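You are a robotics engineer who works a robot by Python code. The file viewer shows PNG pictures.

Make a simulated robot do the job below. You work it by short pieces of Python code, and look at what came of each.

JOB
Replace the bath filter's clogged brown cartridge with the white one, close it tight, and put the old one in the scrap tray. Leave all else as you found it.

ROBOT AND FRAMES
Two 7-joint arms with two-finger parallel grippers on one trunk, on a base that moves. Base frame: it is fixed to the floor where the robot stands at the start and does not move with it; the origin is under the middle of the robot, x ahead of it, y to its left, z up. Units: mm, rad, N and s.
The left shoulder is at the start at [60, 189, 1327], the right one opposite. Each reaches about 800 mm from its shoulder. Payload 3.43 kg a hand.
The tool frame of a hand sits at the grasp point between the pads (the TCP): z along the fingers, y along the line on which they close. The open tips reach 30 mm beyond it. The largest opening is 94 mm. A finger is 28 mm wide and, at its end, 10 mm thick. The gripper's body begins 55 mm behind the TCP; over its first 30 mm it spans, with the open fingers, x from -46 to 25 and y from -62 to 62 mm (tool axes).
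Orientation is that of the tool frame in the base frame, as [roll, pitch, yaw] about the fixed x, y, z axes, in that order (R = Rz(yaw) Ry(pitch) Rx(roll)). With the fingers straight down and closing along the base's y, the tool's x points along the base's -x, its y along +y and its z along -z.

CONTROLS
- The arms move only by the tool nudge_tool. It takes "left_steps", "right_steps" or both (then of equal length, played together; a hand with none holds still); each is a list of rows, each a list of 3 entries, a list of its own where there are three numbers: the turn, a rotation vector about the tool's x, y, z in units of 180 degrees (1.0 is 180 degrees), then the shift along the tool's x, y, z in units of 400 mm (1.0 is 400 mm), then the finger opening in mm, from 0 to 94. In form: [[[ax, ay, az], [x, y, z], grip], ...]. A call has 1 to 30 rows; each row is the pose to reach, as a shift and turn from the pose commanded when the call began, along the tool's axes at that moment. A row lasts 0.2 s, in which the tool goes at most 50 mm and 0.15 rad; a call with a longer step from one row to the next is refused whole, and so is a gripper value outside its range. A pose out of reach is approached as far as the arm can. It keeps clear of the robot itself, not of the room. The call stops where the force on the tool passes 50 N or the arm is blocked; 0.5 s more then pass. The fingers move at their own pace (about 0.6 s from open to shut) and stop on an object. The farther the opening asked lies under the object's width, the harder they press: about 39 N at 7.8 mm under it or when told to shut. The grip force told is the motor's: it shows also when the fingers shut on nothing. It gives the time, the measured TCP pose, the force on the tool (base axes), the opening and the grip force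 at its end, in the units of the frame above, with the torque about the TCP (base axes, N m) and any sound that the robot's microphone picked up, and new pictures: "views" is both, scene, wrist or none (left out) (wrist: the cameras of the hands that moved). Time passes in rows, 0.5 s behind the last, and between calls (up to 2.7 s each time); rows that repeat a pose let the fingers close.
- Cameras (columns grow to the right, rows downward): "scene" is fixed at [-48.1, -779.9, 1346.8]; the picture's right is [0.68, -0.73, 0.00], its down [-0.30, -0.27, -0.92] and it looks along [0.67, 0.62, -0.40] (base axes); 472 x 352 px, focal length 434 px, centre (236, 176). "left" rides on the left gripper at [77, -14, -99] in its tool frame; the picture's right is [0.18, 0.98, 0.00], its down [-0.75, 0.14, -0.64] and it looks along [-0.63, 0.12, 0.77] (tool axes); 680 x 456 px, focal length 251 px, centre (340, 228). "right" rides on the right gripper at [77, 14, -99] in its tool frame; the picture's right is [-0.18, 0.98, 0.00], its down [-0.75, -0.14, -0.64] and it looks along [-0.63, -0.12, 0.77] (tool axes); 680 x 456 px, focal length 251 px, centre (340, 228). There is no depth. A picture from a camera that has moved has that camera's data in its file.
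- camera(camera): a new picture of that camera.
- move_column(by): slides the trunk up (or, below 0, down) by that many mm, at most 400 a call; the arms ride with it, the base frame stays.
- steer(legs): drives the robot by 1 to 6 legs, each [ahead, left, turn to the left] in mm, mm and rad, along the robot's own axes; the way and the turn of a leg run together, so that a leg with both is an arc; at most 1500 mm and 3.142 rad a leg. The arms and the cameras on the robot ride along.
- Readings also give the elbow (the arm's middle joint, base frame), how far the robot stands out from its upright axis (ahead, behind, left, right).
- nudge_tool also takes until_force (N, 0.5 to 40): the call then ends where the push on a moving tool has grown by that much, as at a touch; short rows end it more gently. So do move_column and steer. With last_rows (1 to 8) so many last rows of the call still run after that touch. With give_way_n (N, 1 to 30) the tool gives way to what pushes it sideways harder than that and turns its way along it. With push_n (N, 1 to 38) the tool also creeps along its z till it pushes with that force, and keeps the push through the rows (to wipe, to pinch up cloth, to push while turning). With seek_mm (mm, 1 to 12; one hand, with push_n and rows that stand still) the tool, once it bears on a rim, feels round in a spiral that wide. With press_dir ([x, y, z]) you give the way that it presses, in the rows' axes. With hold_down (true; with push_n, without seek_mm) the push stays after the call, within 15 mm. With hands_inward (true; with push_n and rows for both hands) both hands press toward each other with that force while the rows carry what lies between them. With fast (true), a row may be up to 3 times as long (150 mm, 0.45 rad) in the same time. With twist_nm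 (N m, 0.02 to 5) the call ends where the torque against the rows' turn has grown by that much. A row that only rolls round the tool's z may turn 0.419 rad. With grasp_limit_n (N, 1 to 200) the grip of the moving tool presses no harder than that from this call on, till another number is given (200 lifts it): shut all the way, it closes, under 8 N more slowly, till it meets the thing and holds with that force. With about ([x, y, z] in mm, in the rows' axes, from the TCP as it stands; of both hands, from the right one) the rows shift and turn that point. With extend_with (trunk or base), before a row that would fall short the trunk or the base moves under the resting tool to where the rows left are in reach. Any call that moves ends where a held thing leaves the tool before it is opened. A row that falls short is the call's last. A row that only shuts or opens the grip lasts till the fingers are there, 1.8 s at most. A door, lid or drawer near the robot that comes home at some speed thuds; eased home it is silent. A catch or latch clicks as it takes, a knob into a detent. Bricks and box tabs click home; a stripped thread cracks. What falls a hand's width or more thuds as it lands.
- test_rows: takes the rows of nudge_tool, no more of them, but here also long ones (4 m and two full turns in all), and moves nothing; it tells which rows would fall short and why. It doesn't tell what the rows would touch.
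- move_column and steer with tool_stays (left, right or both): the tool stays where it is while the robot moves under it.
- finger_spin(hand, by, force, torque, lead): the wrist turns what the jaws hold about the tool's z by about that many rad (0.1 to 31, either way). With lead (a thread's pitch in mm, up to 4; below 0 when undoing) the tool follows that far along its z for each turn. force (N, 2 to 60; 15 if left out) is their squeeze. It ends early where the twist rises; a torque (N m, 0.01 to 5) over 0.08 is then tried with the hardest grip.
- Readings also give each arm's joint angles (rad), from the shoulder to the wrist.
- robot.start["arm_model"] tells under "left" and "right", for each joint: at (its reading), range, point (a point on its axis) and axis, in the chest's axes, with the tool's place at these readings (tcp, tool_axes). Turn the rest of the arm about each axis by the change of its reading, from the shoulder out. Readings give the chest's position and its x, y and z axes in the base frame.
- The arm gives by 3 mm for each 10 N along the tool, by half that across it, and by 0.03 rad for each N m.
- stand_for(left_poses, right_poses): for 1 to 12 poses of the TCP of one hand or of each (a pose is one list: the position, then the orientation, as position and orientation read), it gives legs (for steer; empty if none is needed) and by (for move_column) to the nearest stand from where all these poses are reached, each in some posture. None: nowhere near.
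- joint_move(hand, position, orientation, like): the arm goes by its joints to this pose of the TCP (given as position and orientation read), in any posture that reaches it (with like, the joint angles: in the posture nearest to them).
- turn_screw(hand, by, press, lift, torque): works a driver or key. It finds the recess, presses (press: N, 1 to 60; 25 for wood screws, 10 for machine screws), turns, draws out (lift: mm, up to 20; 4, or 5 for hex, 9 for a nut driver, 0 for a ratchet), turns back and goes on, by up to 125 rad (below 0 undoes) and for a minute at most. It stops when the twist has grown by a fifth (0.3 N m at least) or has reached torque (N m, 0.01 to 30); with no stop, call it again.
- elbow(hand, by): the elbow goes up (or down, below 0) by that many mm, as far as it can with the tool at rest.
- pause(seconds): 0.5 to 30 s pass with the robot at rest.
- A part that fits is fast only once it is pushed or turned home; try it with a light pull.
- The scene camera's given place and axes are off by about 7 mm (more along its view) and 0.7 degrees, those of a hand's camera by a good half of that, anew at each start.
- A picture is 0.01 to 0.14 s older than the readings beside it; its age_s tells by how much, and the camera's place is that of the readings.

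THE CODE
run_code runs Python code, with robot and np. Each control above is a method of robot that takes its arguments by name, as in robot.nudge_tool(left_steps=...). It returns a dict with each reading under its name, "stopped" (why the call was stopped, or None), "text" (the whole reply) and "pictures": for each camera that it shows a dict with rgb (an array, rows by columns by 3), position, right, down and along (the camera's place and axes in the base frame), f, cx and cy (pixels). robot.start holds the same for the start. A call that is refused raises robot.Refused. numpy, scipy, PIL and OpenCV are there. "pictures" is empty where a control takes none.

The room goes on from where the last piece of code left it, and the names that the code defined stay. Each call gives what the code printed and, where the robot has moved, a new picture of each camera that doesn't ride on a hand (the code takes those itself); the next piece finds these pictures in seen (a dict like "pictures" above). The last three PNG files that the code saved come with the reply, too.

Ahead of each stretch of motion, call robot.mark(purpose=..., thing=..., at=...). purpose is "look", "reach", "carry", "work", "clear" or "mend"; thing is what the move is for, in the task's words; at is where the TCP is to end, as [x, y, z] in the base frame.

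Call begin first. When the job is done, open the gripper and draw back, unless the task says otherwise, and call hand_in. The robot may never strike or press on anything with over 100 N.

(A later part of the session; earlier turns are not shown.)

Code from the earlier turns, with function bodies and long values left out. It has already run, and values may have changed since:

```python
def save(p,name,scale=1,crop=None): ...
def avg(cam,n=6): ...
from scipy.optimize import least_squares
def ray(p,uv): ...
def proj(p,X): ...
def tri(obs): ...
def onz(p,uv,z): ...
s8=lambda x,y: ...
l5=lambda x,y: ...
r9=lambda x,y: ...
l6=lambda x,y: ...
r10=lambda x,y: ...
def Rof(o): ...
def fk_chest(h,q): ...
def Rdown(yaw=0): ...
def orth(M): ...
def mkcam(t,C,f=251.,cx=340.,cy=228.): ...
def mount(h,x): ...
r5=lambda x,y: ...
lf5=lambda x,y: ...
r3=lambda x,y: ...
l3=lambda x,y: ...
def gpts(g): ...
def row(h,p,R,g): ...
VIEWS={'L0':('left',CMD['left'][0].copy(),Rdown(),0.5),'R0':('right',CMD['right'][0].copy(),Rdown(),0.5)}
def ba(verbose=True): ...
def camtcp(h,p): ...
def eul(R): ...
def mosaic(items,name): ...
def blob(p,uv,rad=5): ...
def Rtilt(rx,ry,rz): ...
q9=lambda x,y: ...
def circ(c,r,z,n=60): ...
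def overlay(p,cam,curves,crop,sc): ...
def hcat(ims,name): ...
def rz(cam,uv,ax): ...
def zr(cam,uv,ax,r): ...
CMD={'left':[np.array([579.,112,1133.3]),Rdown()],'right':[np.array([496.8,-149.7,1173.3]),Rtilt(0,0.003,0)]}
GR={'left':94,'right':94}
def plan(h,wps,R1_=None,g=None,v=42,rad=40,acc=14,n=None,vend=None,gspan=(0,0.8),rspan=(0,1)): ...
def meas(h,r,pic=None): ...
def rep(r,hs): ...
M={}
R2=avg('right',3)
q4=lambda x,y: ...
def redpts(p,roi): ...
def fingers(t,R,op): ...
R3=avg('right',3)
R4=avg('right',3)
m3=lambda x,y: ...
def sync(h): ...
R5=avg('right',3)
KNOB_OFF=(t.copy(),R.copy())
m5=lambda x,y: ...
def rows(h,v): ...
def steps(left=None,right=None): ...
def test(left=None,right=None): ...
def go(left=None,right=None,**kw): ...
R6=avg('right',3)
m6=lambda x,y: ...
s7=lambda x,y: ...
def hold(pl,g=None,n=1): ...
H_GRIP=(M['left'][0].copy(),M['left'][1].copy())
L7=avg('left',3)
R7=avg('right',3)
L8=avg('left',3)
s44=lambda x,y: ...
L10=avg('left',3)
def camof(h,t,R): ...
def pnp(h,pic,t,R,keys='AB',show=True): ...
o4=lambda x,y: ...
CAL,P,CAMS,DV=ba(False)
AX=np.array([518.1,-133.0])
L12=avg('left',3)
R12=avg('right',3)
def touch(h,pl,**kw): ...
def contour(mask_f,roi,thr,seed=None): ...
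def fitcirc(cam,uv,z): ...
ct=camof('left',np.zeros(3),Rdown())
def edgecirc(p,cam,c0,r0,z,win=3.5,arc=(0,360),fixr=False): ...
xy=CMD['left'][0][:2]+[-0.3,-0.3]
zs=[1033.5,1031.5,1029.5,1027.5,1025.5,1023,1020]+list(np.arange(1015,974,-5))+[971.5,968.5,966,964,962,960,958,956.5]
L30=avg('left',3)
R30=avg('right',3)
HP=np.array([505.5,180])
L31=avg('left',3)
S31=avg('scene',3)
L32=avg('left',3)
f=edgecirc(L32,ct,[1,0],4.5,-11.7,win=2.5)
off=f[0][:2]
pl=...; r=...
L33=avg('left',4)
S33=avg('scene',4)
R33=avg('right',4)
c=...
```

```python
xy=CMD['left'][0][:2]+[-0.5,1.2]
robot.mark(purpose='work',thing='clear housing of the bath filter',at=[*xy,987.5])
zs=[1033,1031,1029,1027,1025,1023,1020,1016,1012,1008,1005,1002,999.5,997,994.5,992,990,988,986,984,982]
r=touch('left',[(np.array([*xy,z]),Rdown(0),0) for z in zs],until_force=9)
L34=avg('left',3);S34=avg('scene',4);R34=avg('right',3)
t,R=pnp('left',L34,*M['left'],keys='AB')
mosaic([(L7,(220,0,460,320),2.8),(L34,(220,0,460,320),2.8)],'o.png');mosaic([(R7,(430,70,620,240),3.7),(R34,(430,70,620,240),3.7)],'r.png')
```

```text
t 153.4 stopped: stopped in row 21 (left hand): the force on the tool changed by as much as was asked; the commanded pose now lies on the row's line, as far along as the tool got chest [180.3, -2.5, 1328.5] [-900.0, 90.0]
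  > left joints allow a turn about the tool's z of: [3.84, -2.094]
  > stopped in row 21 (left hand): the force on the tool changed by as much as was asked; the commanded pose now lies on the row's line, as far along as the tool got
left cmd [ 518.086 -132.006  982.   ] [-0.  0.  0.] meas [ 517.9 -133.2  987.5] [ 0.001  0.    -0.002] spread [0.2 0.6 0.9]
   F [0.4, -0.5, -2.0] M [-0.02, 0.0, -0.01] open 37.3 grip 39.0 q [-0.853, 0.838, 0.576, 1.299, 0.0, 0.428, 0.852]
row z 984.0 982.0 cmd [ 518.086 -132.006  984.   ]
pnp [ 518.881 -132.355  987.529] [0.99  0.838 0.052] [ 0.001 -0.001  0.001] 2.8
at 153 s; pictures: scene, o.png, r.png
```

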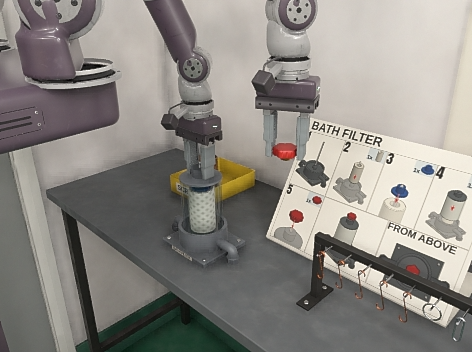

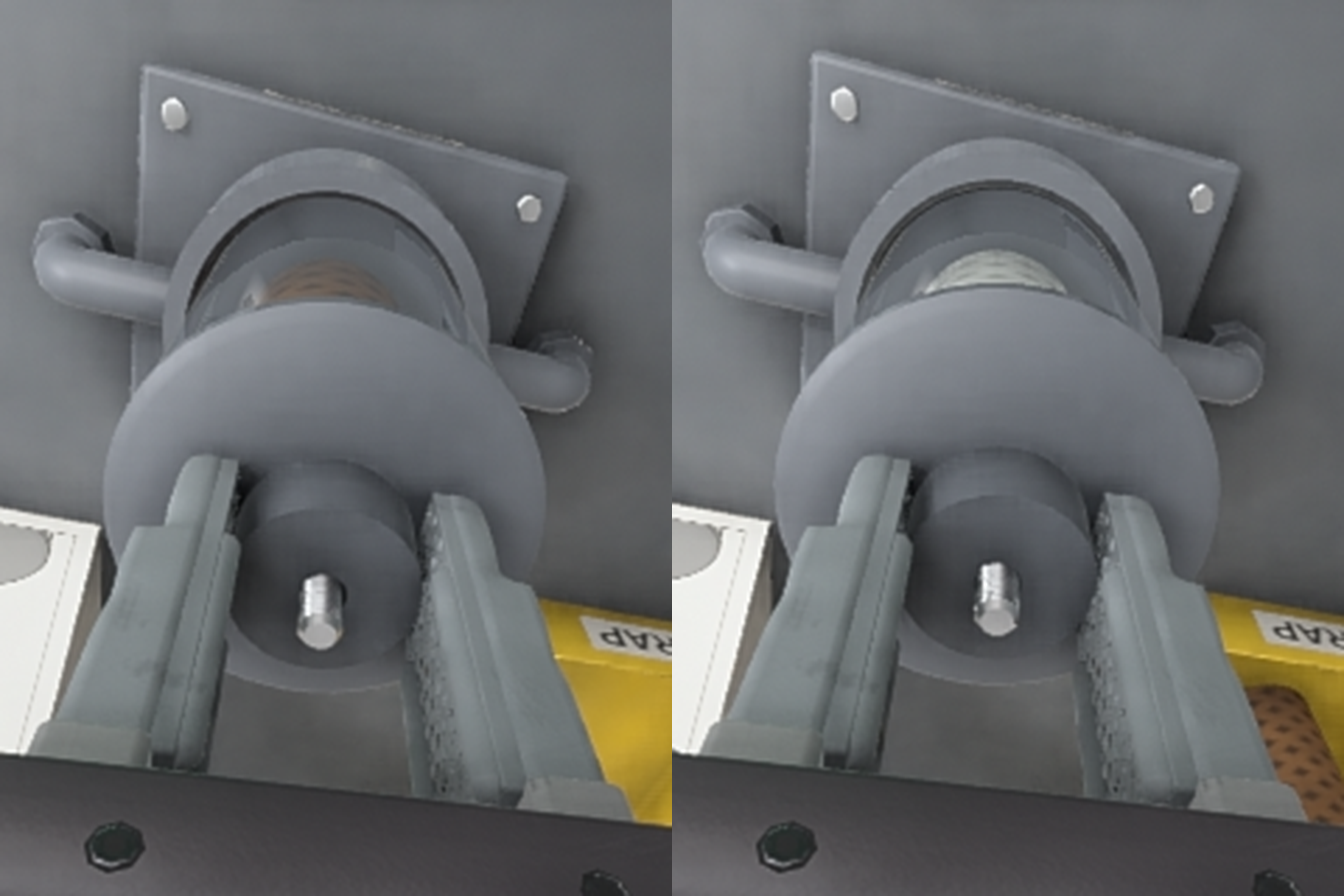

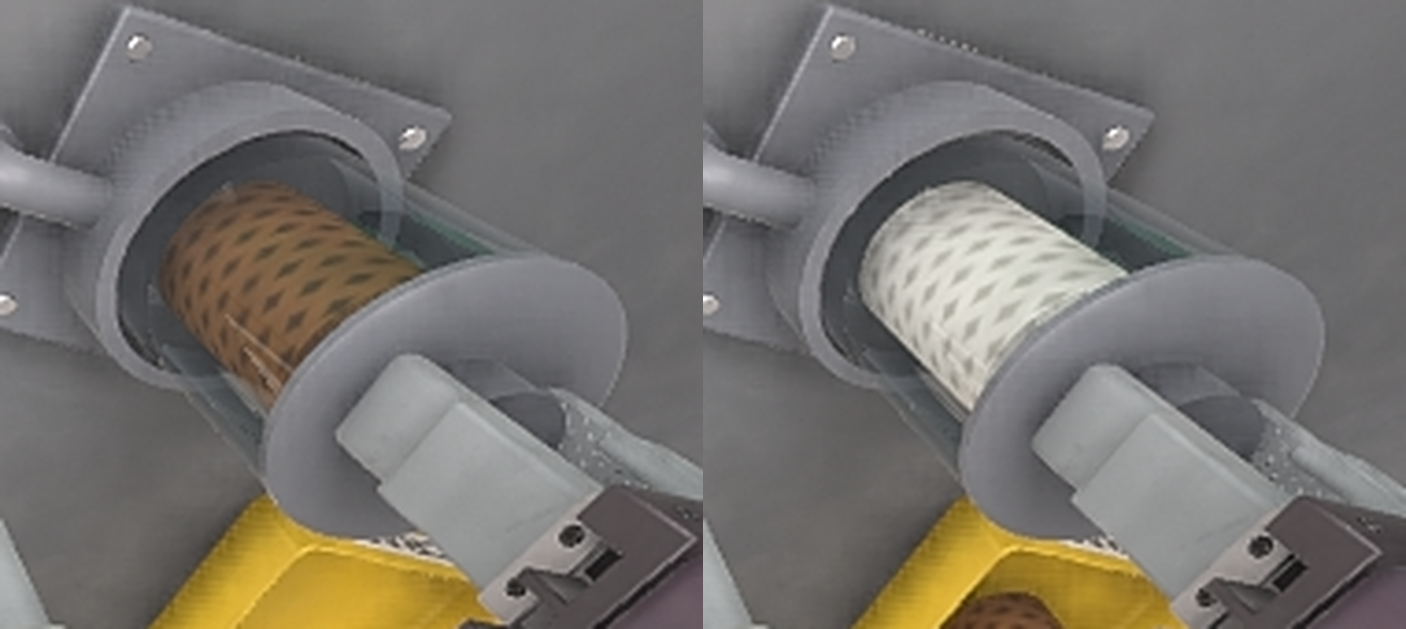

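```python
CMD['left']=[np.array([518.3,-132.8,987.5]),Rtilt(0.001,0,-0.001)]
robot.mark(purpose='clear',thing='clear housing of the bath filter',at=[520,150,1130])
r=go(left=[(CMD['left'][0]-[0,0,0.5],CMD['left'][1],56)])
pl=plan('left',[[518.3,-132.8,1075],[520,150,1130]],Rdown(-0.3),g=94,rad=50,gspan=(0.1,0.8),v=46)
if test(pl): r=go(left=pl)
t,R,ts=meas('right',r);print(t,eul(R))
R35=avg('right',4)
# knob's place in the right hand, from its outline
ctr=camof('right',np.zeros(3),Rdown())
def knobfit(pic,cam,c0,z0,roi,ph0=0.,fixz=False,arcs=((-75,75),)):
    uv=redpts(pic,roi)[::3]
    def pol(x):
        X=np.array([onz(cam,u,x[2]) for u in uv])[:,:2]-x[:2];return np.hypot(*X.T),np.arctan2(X[:,1],X[:,0])
    look=np.arctan2(c0[1]-cam['position'][1],c0[0]-cam['position'][0])
    rr,aa=pol([*c0,z0]);da=np.degrees((aa-look+np.pi)%(2*np.pi)-np.pi);k=np.any([(da>a)&(da<b) for a,b in arcs],0)&(rr<27);uv=uv[k]
    def res(x):
        rr,aa=pol(x);return np.r_[rr-x[3]-x[4]*np.cos(6*(aa-x[5])),(x[2]-z0)*5 if fixz else (x[3]-KR)*20]
    s=min([least_squares(res,[*c0,z0,20.5,1.3,ph],loss='soft_l1',f_scale=0.2) for ph in (ph0,ph0+.35,ph0-.35)],key=lambda s:s.cost)
    return s.x,round(float(np.median(np.abs(s.fun))),2)
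f=knobfit(R2,CAMS['R2'],AX,995.3,(290,115,390,215),fixz=True,arcs=((-90,90),));print('start',f);KR=f[0][3]
print('R3',knobfit(R3,CAMS['R3'],AX,995.3,(285,130,390,240),fixz=True))
print('in hand then',knobfit(R5,ctr,[1,0],-15.5,(285,130,390,240),fixz=True,arcs=((-60,60),)))
print('in hand now',knobfit(R35,ctr,[1,0],-15.5,(285,130,390,227),fixz=True,arcs=((-60,60),)))
mosaic([(R3,(270,120,410,250),3.3),(R5,(270,120,410,250),3.3),(R35,(270,120,410,250),3.3)],'o.png');mosaic([(R6,(430,70,620,240),3.7),(R35,(430,70,620,240),3.7)],'r.png')
```

```text
t 153.9 stopped: None chest [180.2, -2.4, 1328.6] [-900.0, 90.0]
  > left joints allow a turn about the tool's z of: [3.84, -2.094]
left cmd [ 518.3 -132.8  987. ] [ 0.001 -0.    -0.001] meas [ 518.3 -132.7  987.2] [ 0.002  0.001 -0.002] spread [0.6 1.1 0.7]
   F [-0.3, 0.7, 0.8] M [-0.03, 0.0, 0.02] open 56.4 grip 0.1 q [-0.853, 0.843, 0.574, 1.295, 0.0, 0.431, 0.852]
every row is in reach
t 156.3 stopped: None chest [180.9, -1.5, 1327.3] [-900.0, 90.0]
  > left joints allow a turn about the tool's z of: [2.793, -3.142]
left cmd [ 520.  150. 1130.] [-0.   0.  -0.3] meas [ 519.5  152.  1129.5] [-0.006 -0.001 -0.295] spread [0.3 0.5 0.3]
   F [-0.4, 0.1, 0.1] M [0.01, 0.01, 0.03] open 91.1 grip 0.1 q [-0.124, 0.096, 0.686, 1.99, 0.017, 0.368, -0.187]
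[ 503.936 -370.209 1098.513] [-0.002 -0.001  0.406]
start (array([ 517.691, -133.197,  995.3  ,   21.233,   -1.511,    0.484]), 0.07)
R3 (array([ 519.492, -132.594,  995.301,   19.43 ,    1.283,   -0.06 ]), 0.19)
in hand then (array([  0.337,  -0.044, -15.499,  21.043,  -1.502,   0.317]), 0.18)
in hand now (array([ -0.644,   0.635, -15.499,  21.581,  -1.607,   0.304]), 0.16)
at 156 s; pictures: scene, o.png, r.png
```

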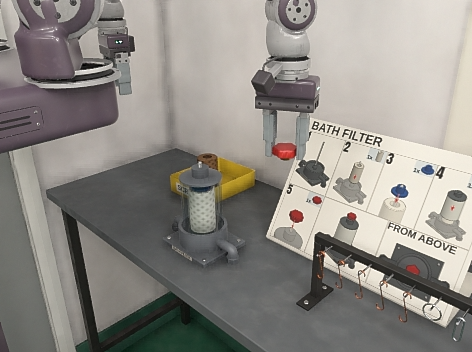

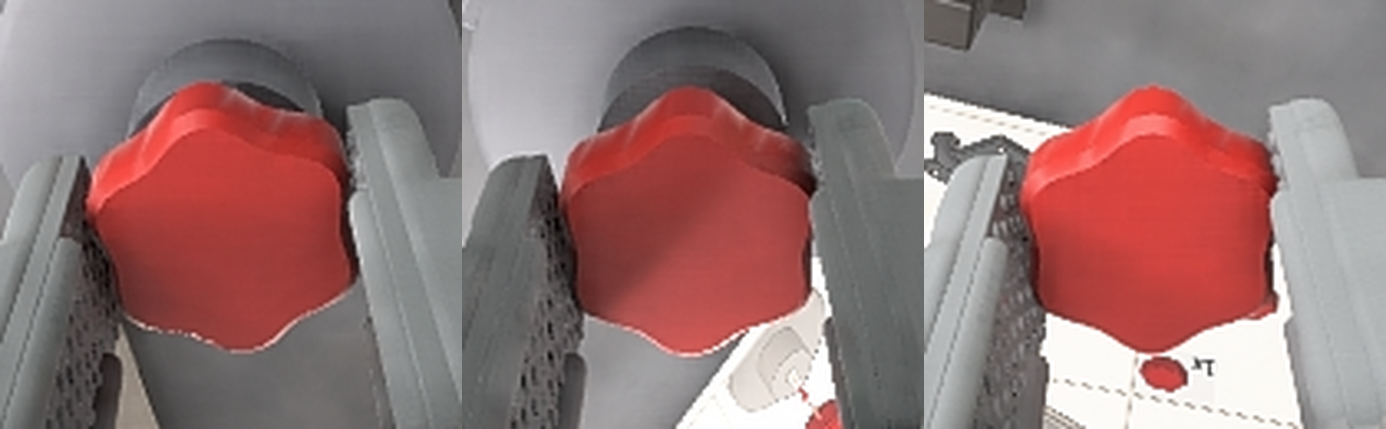

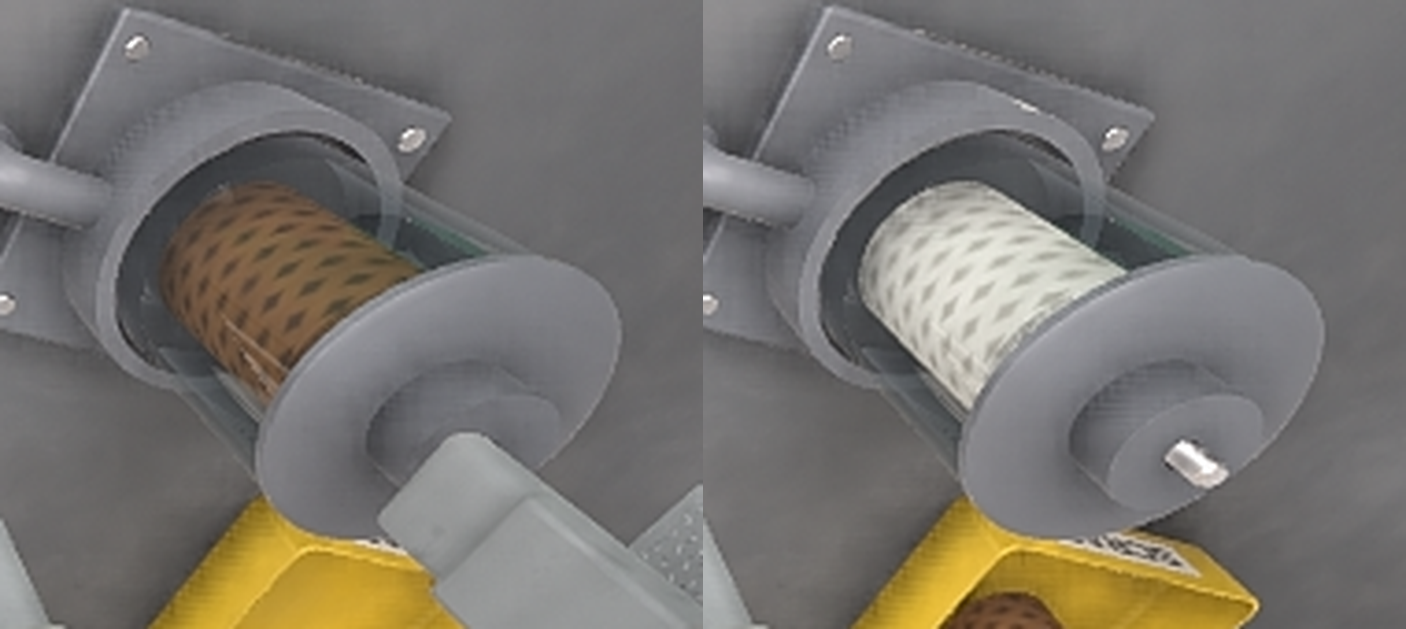

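```python
CMD['right']=[np.array([503.5,-370.5,1098.8]),Rtilt(-0.001,-0.001,0.404)]
AX=np.array([517.7,-133.25]);YW=1.2
T=AX-1.0*np.array([np.cos(YW),np.sin(YW)])
robot.mark(purpose='carry',thing='red knob of the bath filter',at=[*T,1018])
pl=plan('right',[[*T,1075],[*T,1029]],Rdown(YW),rad=40,v=44,rspan=(0,0.9))
if test(pl): r=go(right=pl)
R36=avg('right',4);S36=avg('scene',4);L36=avg('left',3)
def rel(pic,pose,show=True):
    c=camof('right',*pose);look=np.degrees(eul(pose[1])[2])
    lid=edgecirc(pic,c,AX,47.2,953,win=3,arc=(look+80,look+270),fixr=True)
    ring=edgecirc(pic,c,AX,48.5,836,win=2.5,arc=(look+125,look+225),fixr=True)
    k=pose[0]+pose[1]@np.array([-1.0,0,33])
    print('lid',lid,'ring',ring,'knob',k,'knob-lid',k[:2]-lid[0][:2]);return k[:2]-lid[0][:2]
rel(R36,M['right']);rel(R5,KNOB_OFF);rel(R3,VIEWS['R3'][1:3]);rel(R4,VIEWS['R4'][1:3])
pnp('right',R36,*M['right'],keys='AC')
mosaic([(S36,(170,120,230,200),10),(R36,(220,0,460,320),2.6)],'o.png');save(L36,'l.png',2)
```

```text
left hand would fall short: row 1, 2 (row 1: joint 6 at its end (1 is at the shoulder); short by 66.0 mm and 0.105 rad; another posture of the arm reaches the last pose; with extend_with the robot looks for a place from which the rows are in reach)
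lid (array([ 517.888, -135.015,   47.2  ]), 0.31) ring (array([ 518.397, -133.076,   48.5  ]), 0.17) knob [ 504.358 -370.457 1065.922] knob-lid [ -13.53  -235.442]
lid (array([ 518.521, -132.502,   47.2  ]), 0.13) ring (array([ 518.345, -132.065,   48.5  ]), 0.08) knob [ 518.005 -132.525  989.715] knob-lid [-0.516 -0.023]
lid (array([ 517.691, -133.086,   47.2  ]), 0.11) ring (array([ 517.343, -133.013,   48.5  ]), 0.08) knob [ 519.767 -133.263  976.869] knob-lid [ 2.076 -0.176]
lid (array([ 518.025, -132.916,   47.2  ]), 0.25) ring (array([ 518.233, -133.015,   48.5  ]), 0.05) knob [ 516.412 -132.353  984.4  ] knob-lid [-1.613  0.563]
pnp [ 503.237 -369.465 1099.33 ] [-0.142  1.339  0.409] [ 0.002  0.001 -0.001] 16.2
at 156 s; pictures: scene, o.png, l.png
```

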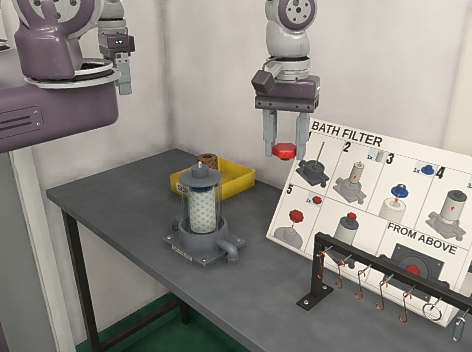

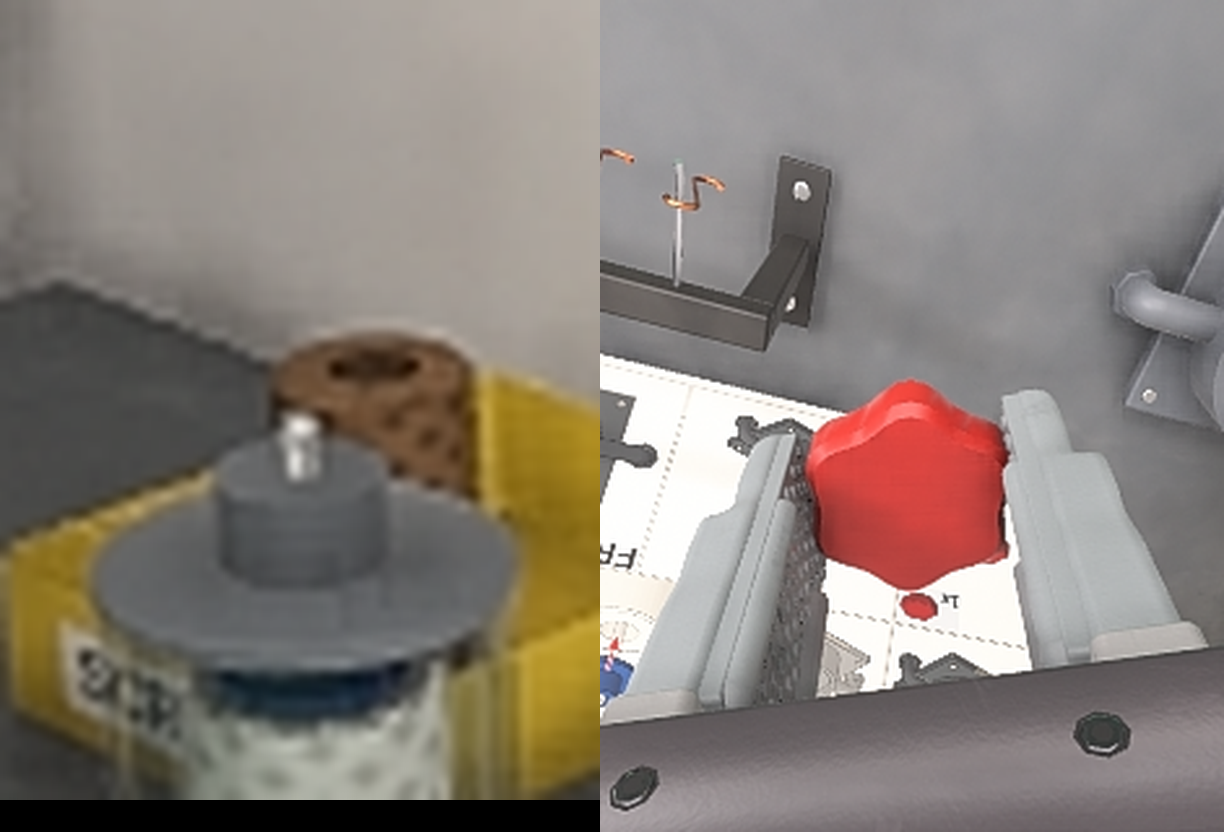

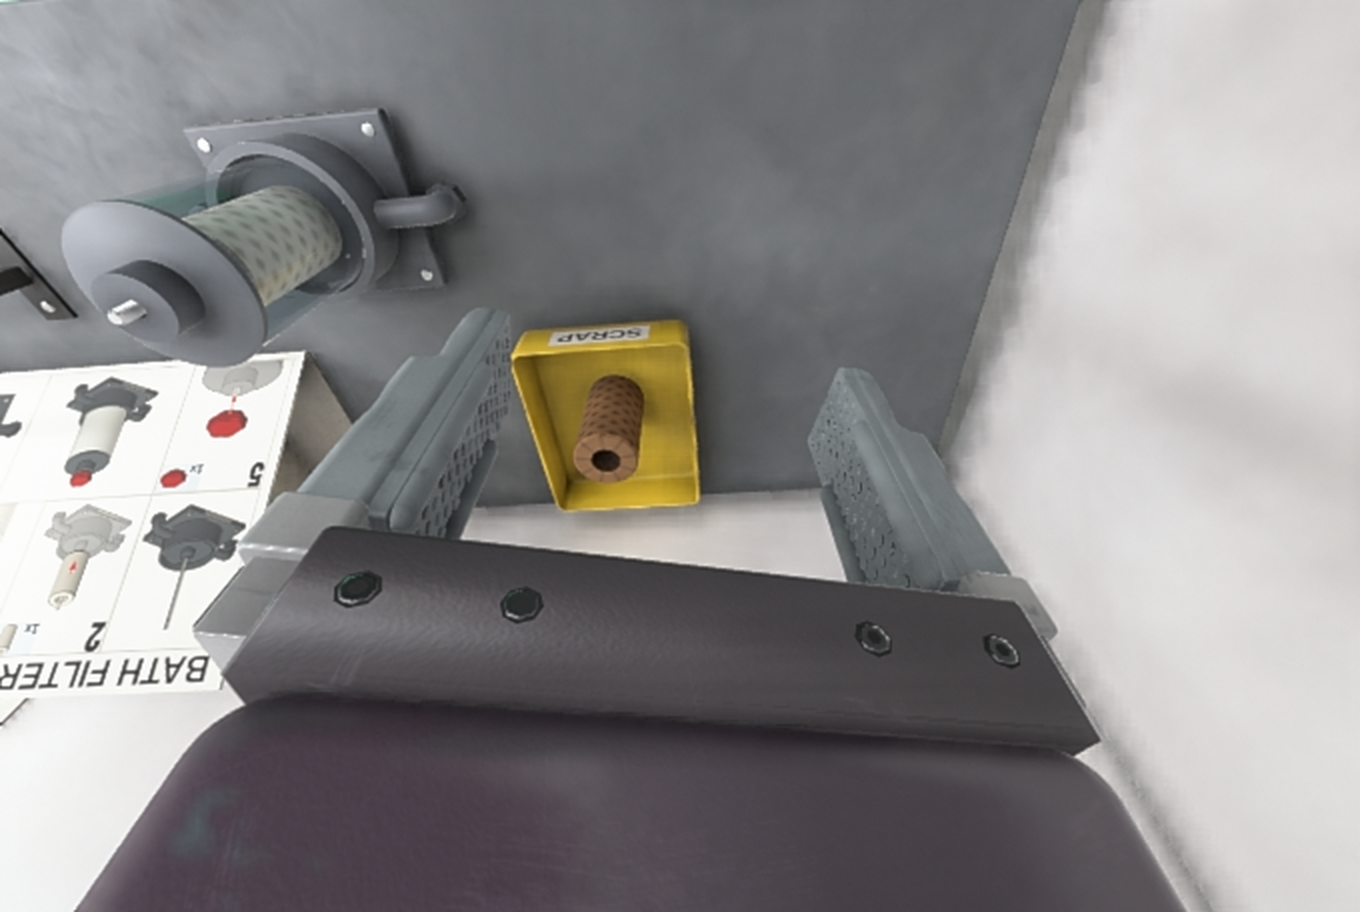

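```python
robot.mark(purpose='carry',thing='red knob of the bath filter',at=[*T,1018])
if test(right=pl): r=go(right=pl)
R36=avg('right',4);S36=avg('scene',4);L36=avg('left',3)
e36=rel(R36,M['right'])
mosaic([(S36,(170,120,230,200),10),(R36,(220,0,460,320),2.6)],'o.png');save(L36,'l.png',4,(0,40,260,260))
```

```text
every row is in reach
t 158.5 stopped: None chest [181.5, -0.5, 1327.8] [-900.0, 90.0]
  > right joints allow a turn about the tool's z of: [6.283, -4.712]
right cmd [ 517.338 -134.182 1029.   ] [-0.   0.   1.2] meas [ 517.1 -132.6 1028.7] [0.001 0.    1.203] spread [0.2 0.1 0.6]
   F [-0.5, -0.5, -0.1] M [0.03, -0.01, 0.0] open 42.2 grip 37.9 q [-0.201, 0.789, 0.147, 2.253, -0.014, -0.049, -0.988]
lid (array([ 518.435, -133.073,   47.2  ]), 0.1) ring (array([ 518.134, -133.615,   48.5  ]), 0.06) knob [ 517.431 -131.693  995.692] knob-lid [-1.004  1.38 ]
at 158 s; pictures: scene, o.png, l.png
```

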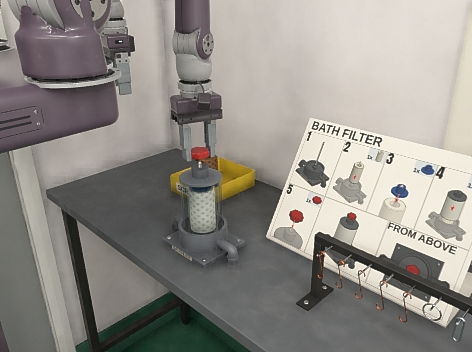

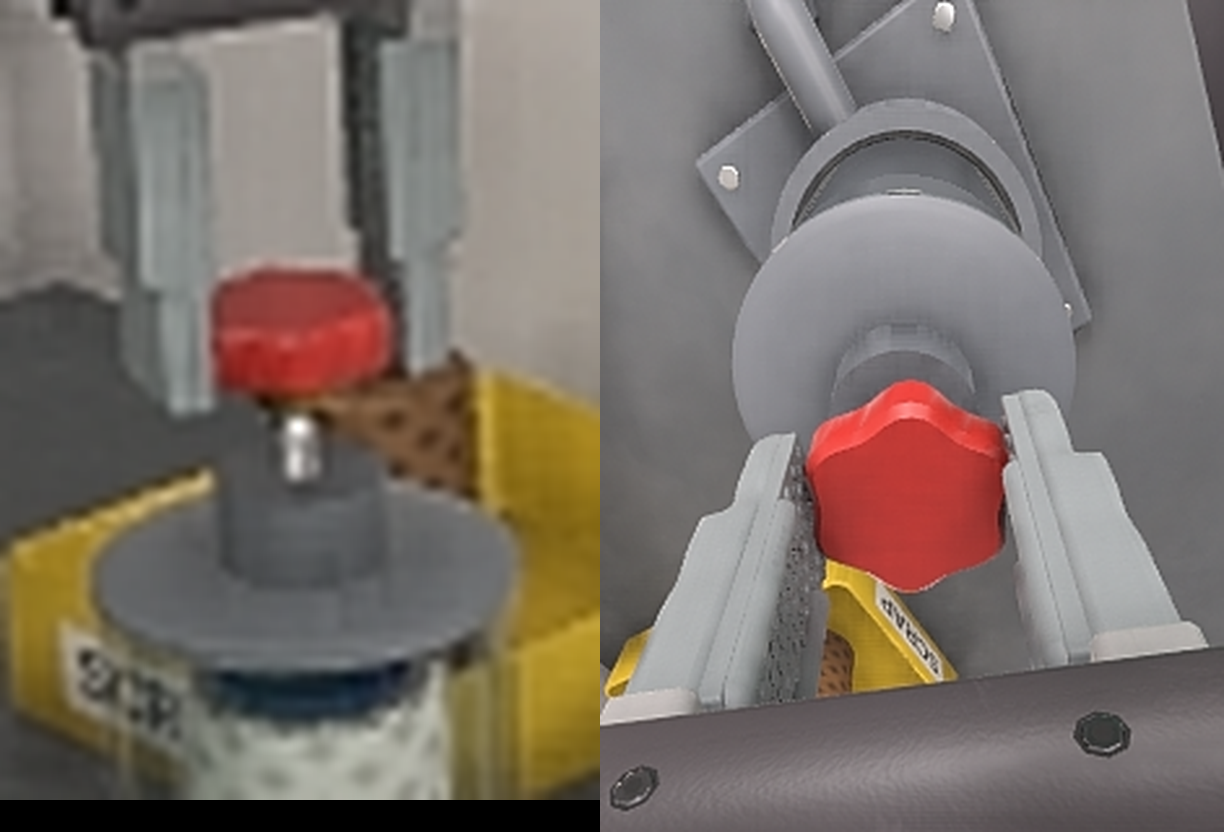

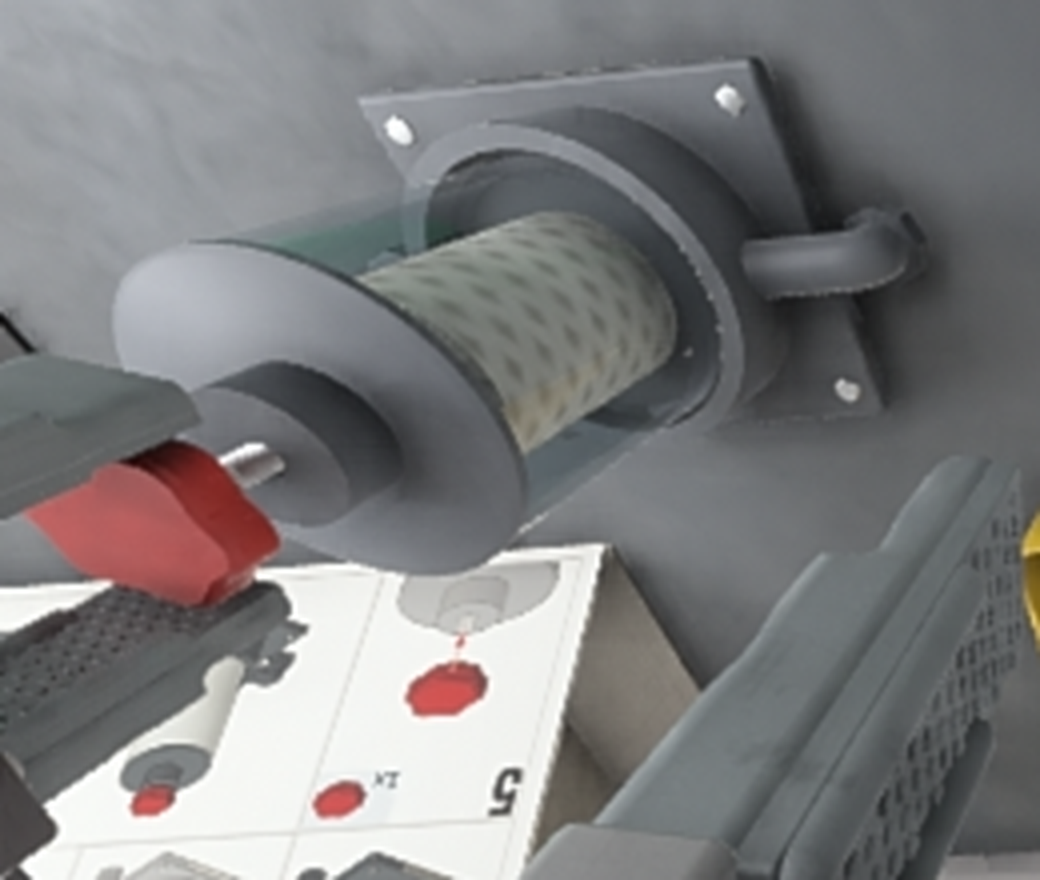

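```python
CMD['right']=[np.array([517.1,-132.6,1028.7]),Rtilt(0.0005,0,1.202)]
xy=CMD['right'][0][:2]+[0.9,-1.5]
robot.mark(purpose='work',thing='red knob of the bath filter',at=[*xy,1017])
zs=[1028,1026.5,1025,1023.5,1022,1020.5,1019,1017.5,1016,1014.5,1013]
r=touch('right',[(np.array([*xy,z]),Rdown(1.202),0) for z in zs],until_force=5)
R37=avg('right',4);S37=avg('scene',4)
e37=rel(R37,M['right'])
mosaic([(S37,(170,120,230,200),10),(R37,(220,0,460,320),2.6)],'o.png')
```

```text
t 160.6 stopped: stopped in row 8 (right hand): the force on the tool changed by as much as was asked; the commanded pose now lies on the row's line, as far along as the tool got chest [181.0, -0.1, 1327.8] [-900.0, 90.0]
  > right joints allow a turn about the tool's z of: [6.283, -4.712]
  > stopped in row 8 (right hand): the force on the tool changed by as much as was asked; the commanded pose now lies on the row's line, as far along as the tool got
right cmd [ 518.  -134.1 1013. ] [-0.     0.     1.202] meas [ 517.6 -134.5 1022.4] [ 0.001 -0.002  1.202] spread [0.7 0.2 0.3]
   F [0.6, 0.8, 0.7] M [0.01, 0.0, 0.02] open 42.2 grip 37.9 q [-0.192, 0.808, 0.157, 2.238, -0.003, -0.063, -1.007]
row z 1019.0 1017.5 cmd [ 518.  -134.1 1019. ]
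lid (array([ 518.189, -132.755,   47.2  ]), 0.11) ring (array([ 517.837, -133.162,   48.5  ]), 0.04) knob [ 518.029 -133.516  989.36 ] knob-lid [-0.161 -0.761]
at 161 s; pictures: scene, o.png
```

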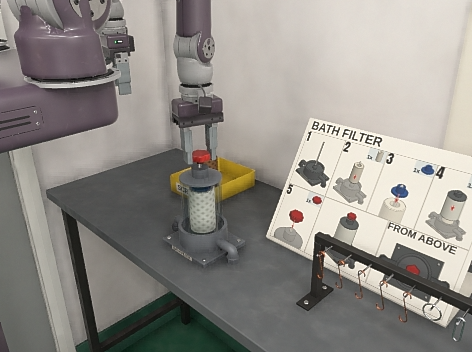

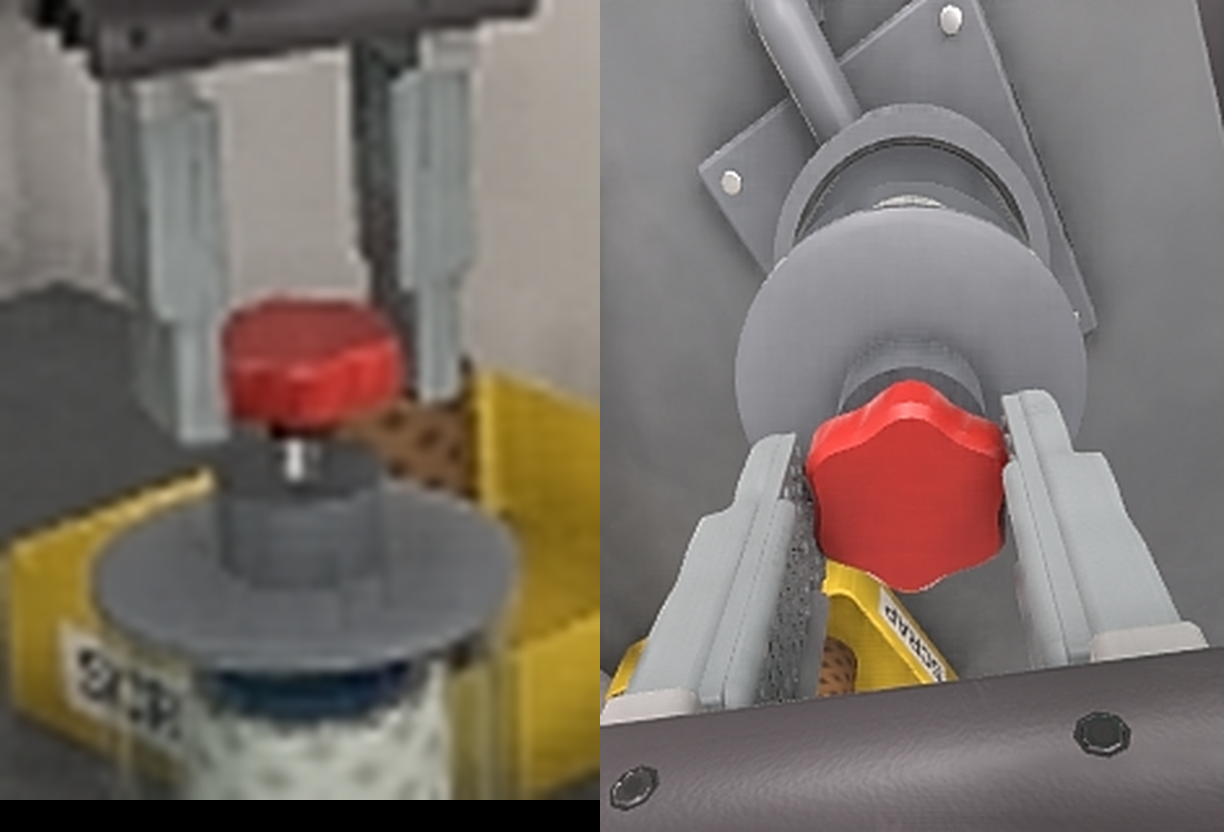

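```python
def sil(pic,cam,c0,z0,roi,shape=None,fixz=True):
    uv=redpts(pic,roi)[::2];look=np.arctan2(c0[1]-cam['position'][1],c0[0]-cam['position'][0])
    D=np.array([ray(cam,u)[1] for u in uv]);o=cam['position']
    def pol(D,c,z):
        X=(o+D*((z-o[2])/D[:,2])[:,None])[:,:2]-c;return np.hypot(*X.T),np.arctan2(X[:,1],X[:,0])
    da=lambda a:np.abs(np.degrees((a-look+np.pi)%(2*np.pi)-np.pi))
    far=D[da(pol(D,c0,z0)[1])<58];near=D[da(pol(D,c0,z0-13)[1])>125]
    def res(x):
        r1,a1=pol(far,x[:2],x[2]);r2,a2=pol(near,x[:2],x[2]-x[6])
        e=np.r_[r1,r2]-x[4]-x[5]*np.cos(6*(np.r_[a1,a2]-x[3]))
        return np.r_[e,(x[2]-z0)*(100 if fixz else 0.01),(x[4:]-shape)*100 if shape is not None else []]
    s=min([least_squares(res,[*c0,z0,ph,*(shape if shape is not None else (20.5,1.4,13))]) for ph in (0,.35,-.35)],key=lambda s:s.cost)
    return s.x,round(float(np.median(np.abs(s.fun))),2)
roi=(285,130,390,240)
f3=sil(R3,ctr,[0,0],-14.6,roi);print('R3',f3);shp=f3[0][4:]
for n_,p_ in (('R4',R4),('R5',R5),('R36',R36),('R37',R37)):
    print(n_,sil(p_,ctr,[0,0],-14.6,roi,shp),sil(p_,ctr,[0,0],-14.6,roi,shp,False)[0][:3])
for n_,p_,z_ in (('R3',R3,1009.9),('R4',R4,1017.4),('R5',R5,1022.7),('R37',R37,1022.4)):
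    print(n_,'lid in hand',edgecirc(p_,ctr,[0,0],47.2,953-z_,win=3,arc=(80,270),fixr=True),'boss',edgecirc(p_,ctr,[0,0],19,955-z_,win=3,arc=(135,235),fixr=True))
```

```text
R3 (array([ -1.265,   0.168, -14.6  ,   0.003,  20.948,   1.324,  10.742]), 0.3)
R4 (array([ -1.837,   0.726, -14.601,  -0.075,  20.943,   1.326,  10.741]), 0.2) [ -1.232   0.614 -15.627]
R5 (array([ -0.265,   0.212, -14.6  ,  -0.201,  20.946,   1.326,  10.742]), 0.2) [ -0.121   0.184 -14.835]
R36 (array([  1.971,  -4.643, -14.577,   0.562,  21.033,   1.336,  10.756]), 3.3) [-8.007 -3.238 -0.302]
R37 (array([  2.211,  -4.789, -14.576,   0.549,  21.038,   1.34 ,  10.757]), 3.46) [-8.229 -3.282  0.387]
R3 lid in hand (array([-1.081,  0.124, 47.2  ]), 0.12) boss (array([-1.101,  0.124, 19.   ]), 0.08)
R4 lid in hand (array([-1.272,  0.411, 47.2  ]), 0.23) boss (array([-1.001,  0.491, 19.   ]), 0.08)
R5 lid in hand (array([ 1.217,  0.334, 47.2  ]), 0.14) boss (array([ 1.19 ,  0.393, 19.   ]), 0.08)
R37 lid in hand (array([ 1.733,  0.174, 47.2  ]), 0.12) boss (array([ 0.679, -1.896, 19.   ]), 0.34)
at 161 s; pictures: none, as the robot has not moved
```

```python
CMD['right']=[np.array([517.6,-134.5,1022.4]),Rtilt(0.0005,-0.001,1.202)]
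xy=CMD['right'][0][:2]+[0.6,1.6]
robot.mark(purpose='work',thing='red knob of the bath filter',at=[*xy,1017])
zs=[1022.4,1021.5,1020.3,1019,1017.5,1016,1014.5,1013]
r=touch('right',[(np.array([*xy,z]),Rdown(1.202),0) for z in zs],until_force=6)
R38=avg('right',4);S38=avg('scene',4)
print('lid in hand',edgecirc(R38,ctr,[0,0],47.2,953-M['right'][0][2],win=3,arc=(80,270),fixr=True))
mosaic([(S38,(170,120,230,200),10),(R38,(220,0,460,320),2.6)],'o.png')
```

```text
t 162.5 stopped: stopped in row 7 (right hand): the force on the tool changed by as much as was asked; the commanded pose now lies on the row's line, as far along as the tool got chest [181.1, 0.2, 1328.9] [-900.0, 90.0]
  > right joints allow a turn about the tool's z of: [6.283, -1.92]
  > stopped in row 7 (right hand): the force on the tool changed by as much as was asked; the commanded pose now lies on the row's line, as far along as the tool got
right cmd [ 518.2 -132.9 1013. ] [-0.     0.     1.202] meas [ 517.8 -133.6 1016.6] [-0.     0.     1.202] spread [0.6 0.3 0.9]
   F [-0.3, 2.2, -0.7] M [0.04, 0.04, 0.01] open 42.2 grip 38.0 q [-0.194, 0.826, 0.164, 2.224, -0.003, -0.072, -1.005]
row z 1016.0 1014.5 cmd [ 518.2 -132.9 1016. ]
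lid in hand (array([ 0.871, -0.226, 47.2  ]), 0.12)
at 162 s; pictures: scene, o.png
```

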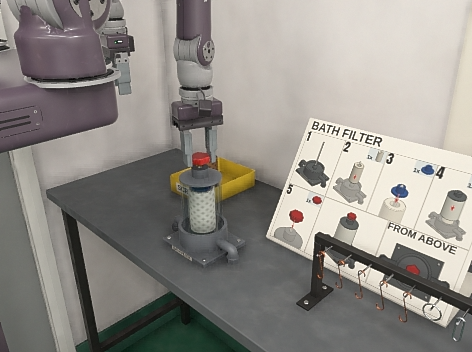

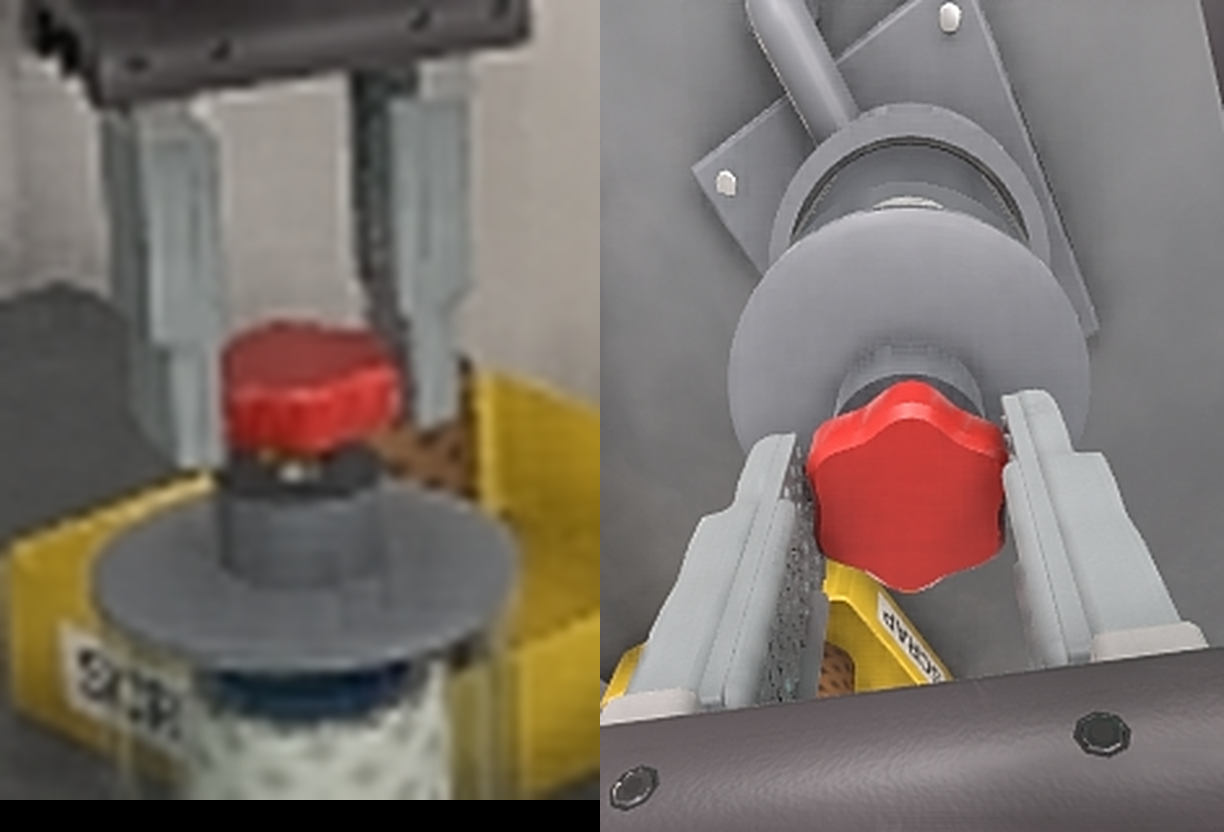

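```python
robot.mark(purpose='work',thing='red knob of the bath filter',at=[517.8,-133.3,1010])
w=np.array([.1,.2,.3]+[.36]*8+[.2,.12]);angs=np.cumsum(w);print(angs[-1])
r=robot.nudge_tool(right_steps=[[[0,0,float(a/np.pi)],[0,0,0],0] for a in angs],push_n=5,twist_nm=0.4)
rep(r,['right'])
R39=avg('right',4);S39=avg('scene',4)
print('lid in hand',edgecirc(R39,ctr,[0,0],47.2,953-M['right'][0][2],win=3,arc=(80,270),fixr=True),sil(R39,ctr,[0,0],-14.6,roi,shp))
mosaic([(S39,(170,120,230,200),10),(R39,(220,0,460,320),2.6)],'o.png')
```

```text
3.8
t 165.5 stopped: None chest [181.2, 0.5, 1329.0] [-900.0, 90.0]
  > right joints allow a turn about the tool's z of: [2.967, -6.283]
right cmd [ 518.2 -132.9 1016. ] [-0.     0.     1.202] meas [ 519.4 -133.  1016. ] [ 0.001 -0.002 -2.603] spread [0.5 0.7 0.9]
   F [1.1, 2.8, 7.4] M [0.16, 0.15, 0.03] open 41.9 grip 37.0 q [-0.195, 0.593, 0.569, 1.976, 1.278, 0.0, 1.52]
lid in hand (array([ 0.223,  0.045, 47.2  ]), 0.21) (array([ -0.385,   0.283, -14.6  ,  -0.223,  20.947,   1.327,  10.742]), 0.17)
at 165 s; pictures: scene, o.png
```

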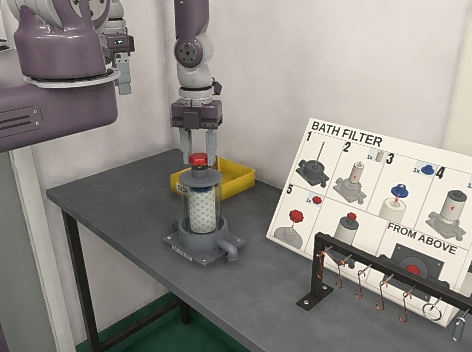

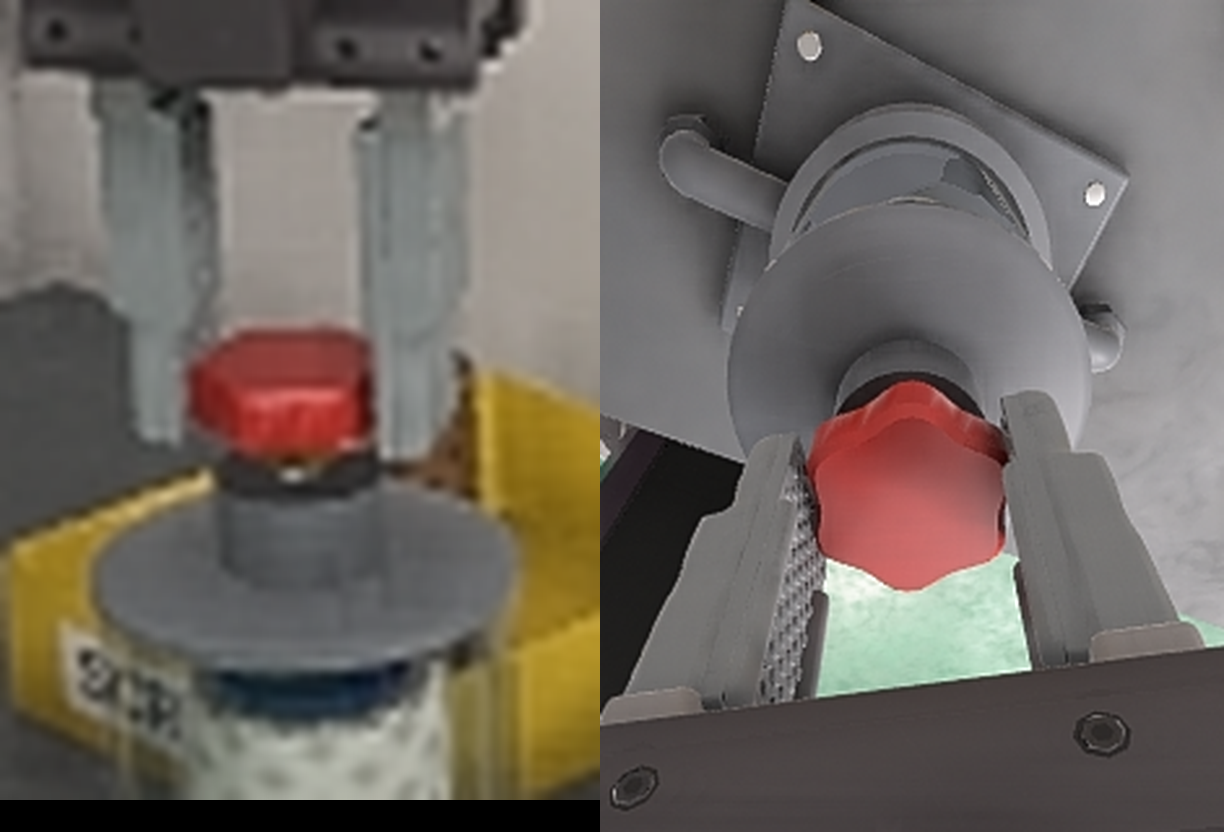

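```python
w=np.array([0,.2]+[.4]*9+[.2]);angs=-np.cumsum(w)
r=robot.nudge_tool(right_steps=[[[0,0,float(a/np.pi)],[0,0,0],52] for a in angs]);GR['right']=52
rep(r,['right'])
R40=avg('right',3);print(sil(R40,ctr,[0,0],-14.6,(285,130,385,232),shp,False),edgecirc(R40,ctr,[0,0],47.2,953-M['right'][0][2],win=3,arc=(80,270),fixr=True))
if np.abs(eul(M['right'][1])[:2]).max()<0.012 and np.linalg.norm(M['right'][0][:2]-AX)<2.5:
    r=robot.finger_spin(hand='right',by=31,force=20,torque=1.0,lead=1.5)
    rep(r,['right'])
R41=avg('right',4);S41=avg('scene',4)
mosaic([(S41,(170,120,230,200),10),(R41,(220,0,460,320),2.6)],'o.png')
```

```text
t 169.8 stopped: None chest [181.7, 1.4, 1324.4] [-900.0, 90.0]
  > right joints allow a turn about the tool's z of: [6.283, -4.538]
right cmd [ 518.2 -132.9 1016. ] [-0.     0.     1.202] meas [ 518.  -134.2 1013.4] [-0.006 -0.003  1.405] spread [1.  0.4 0.6]
   F [-0.2, -0.4, 0.8] M [-0.03, -0.03, 0.04] open 52.5 grip 0.1 q [-0.195, 0.576, 0.585, 1.972, -0.691, 0.009, -0.52]
(array([  1.177,   0.277, -12.636,  -0.037,  20.948,   1.327,  10.742]), 0.16) (array([ 2.248, -0.052, 47.2  ]), 0.18)
t 234.8 stopped: the twist at the wrist rose to the torque asked for chest [181.7, 1.5, 1324.4] [-896.0, 94.0]
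  > left_mean force: [-0.15, 0.16, 0.11]
  > right_mean force: [-0.29, 0.35, -0.41]
  > fingers rolled: 23.824
  > strokes: 11
  > stopped: the twist at the wrist rose to the torque asked for
right cmd [ 518.2 -132.9 1016. ] [-0.     0.     1.202] meas [ 519.1 -133.7 1013. ] [-0.004  0.001  1.55 ] spread [0.6 1.1 0.5]
   F [-0.1, 0.0, -0.3] M [0.01, 0.0, -0.03] open 65.8 grip 0.2 q [-0.197, 0.572, 0.597, 1.957, -0.244, 0.016, -1.108]
at 235 s; pictures: scene, o.png
```

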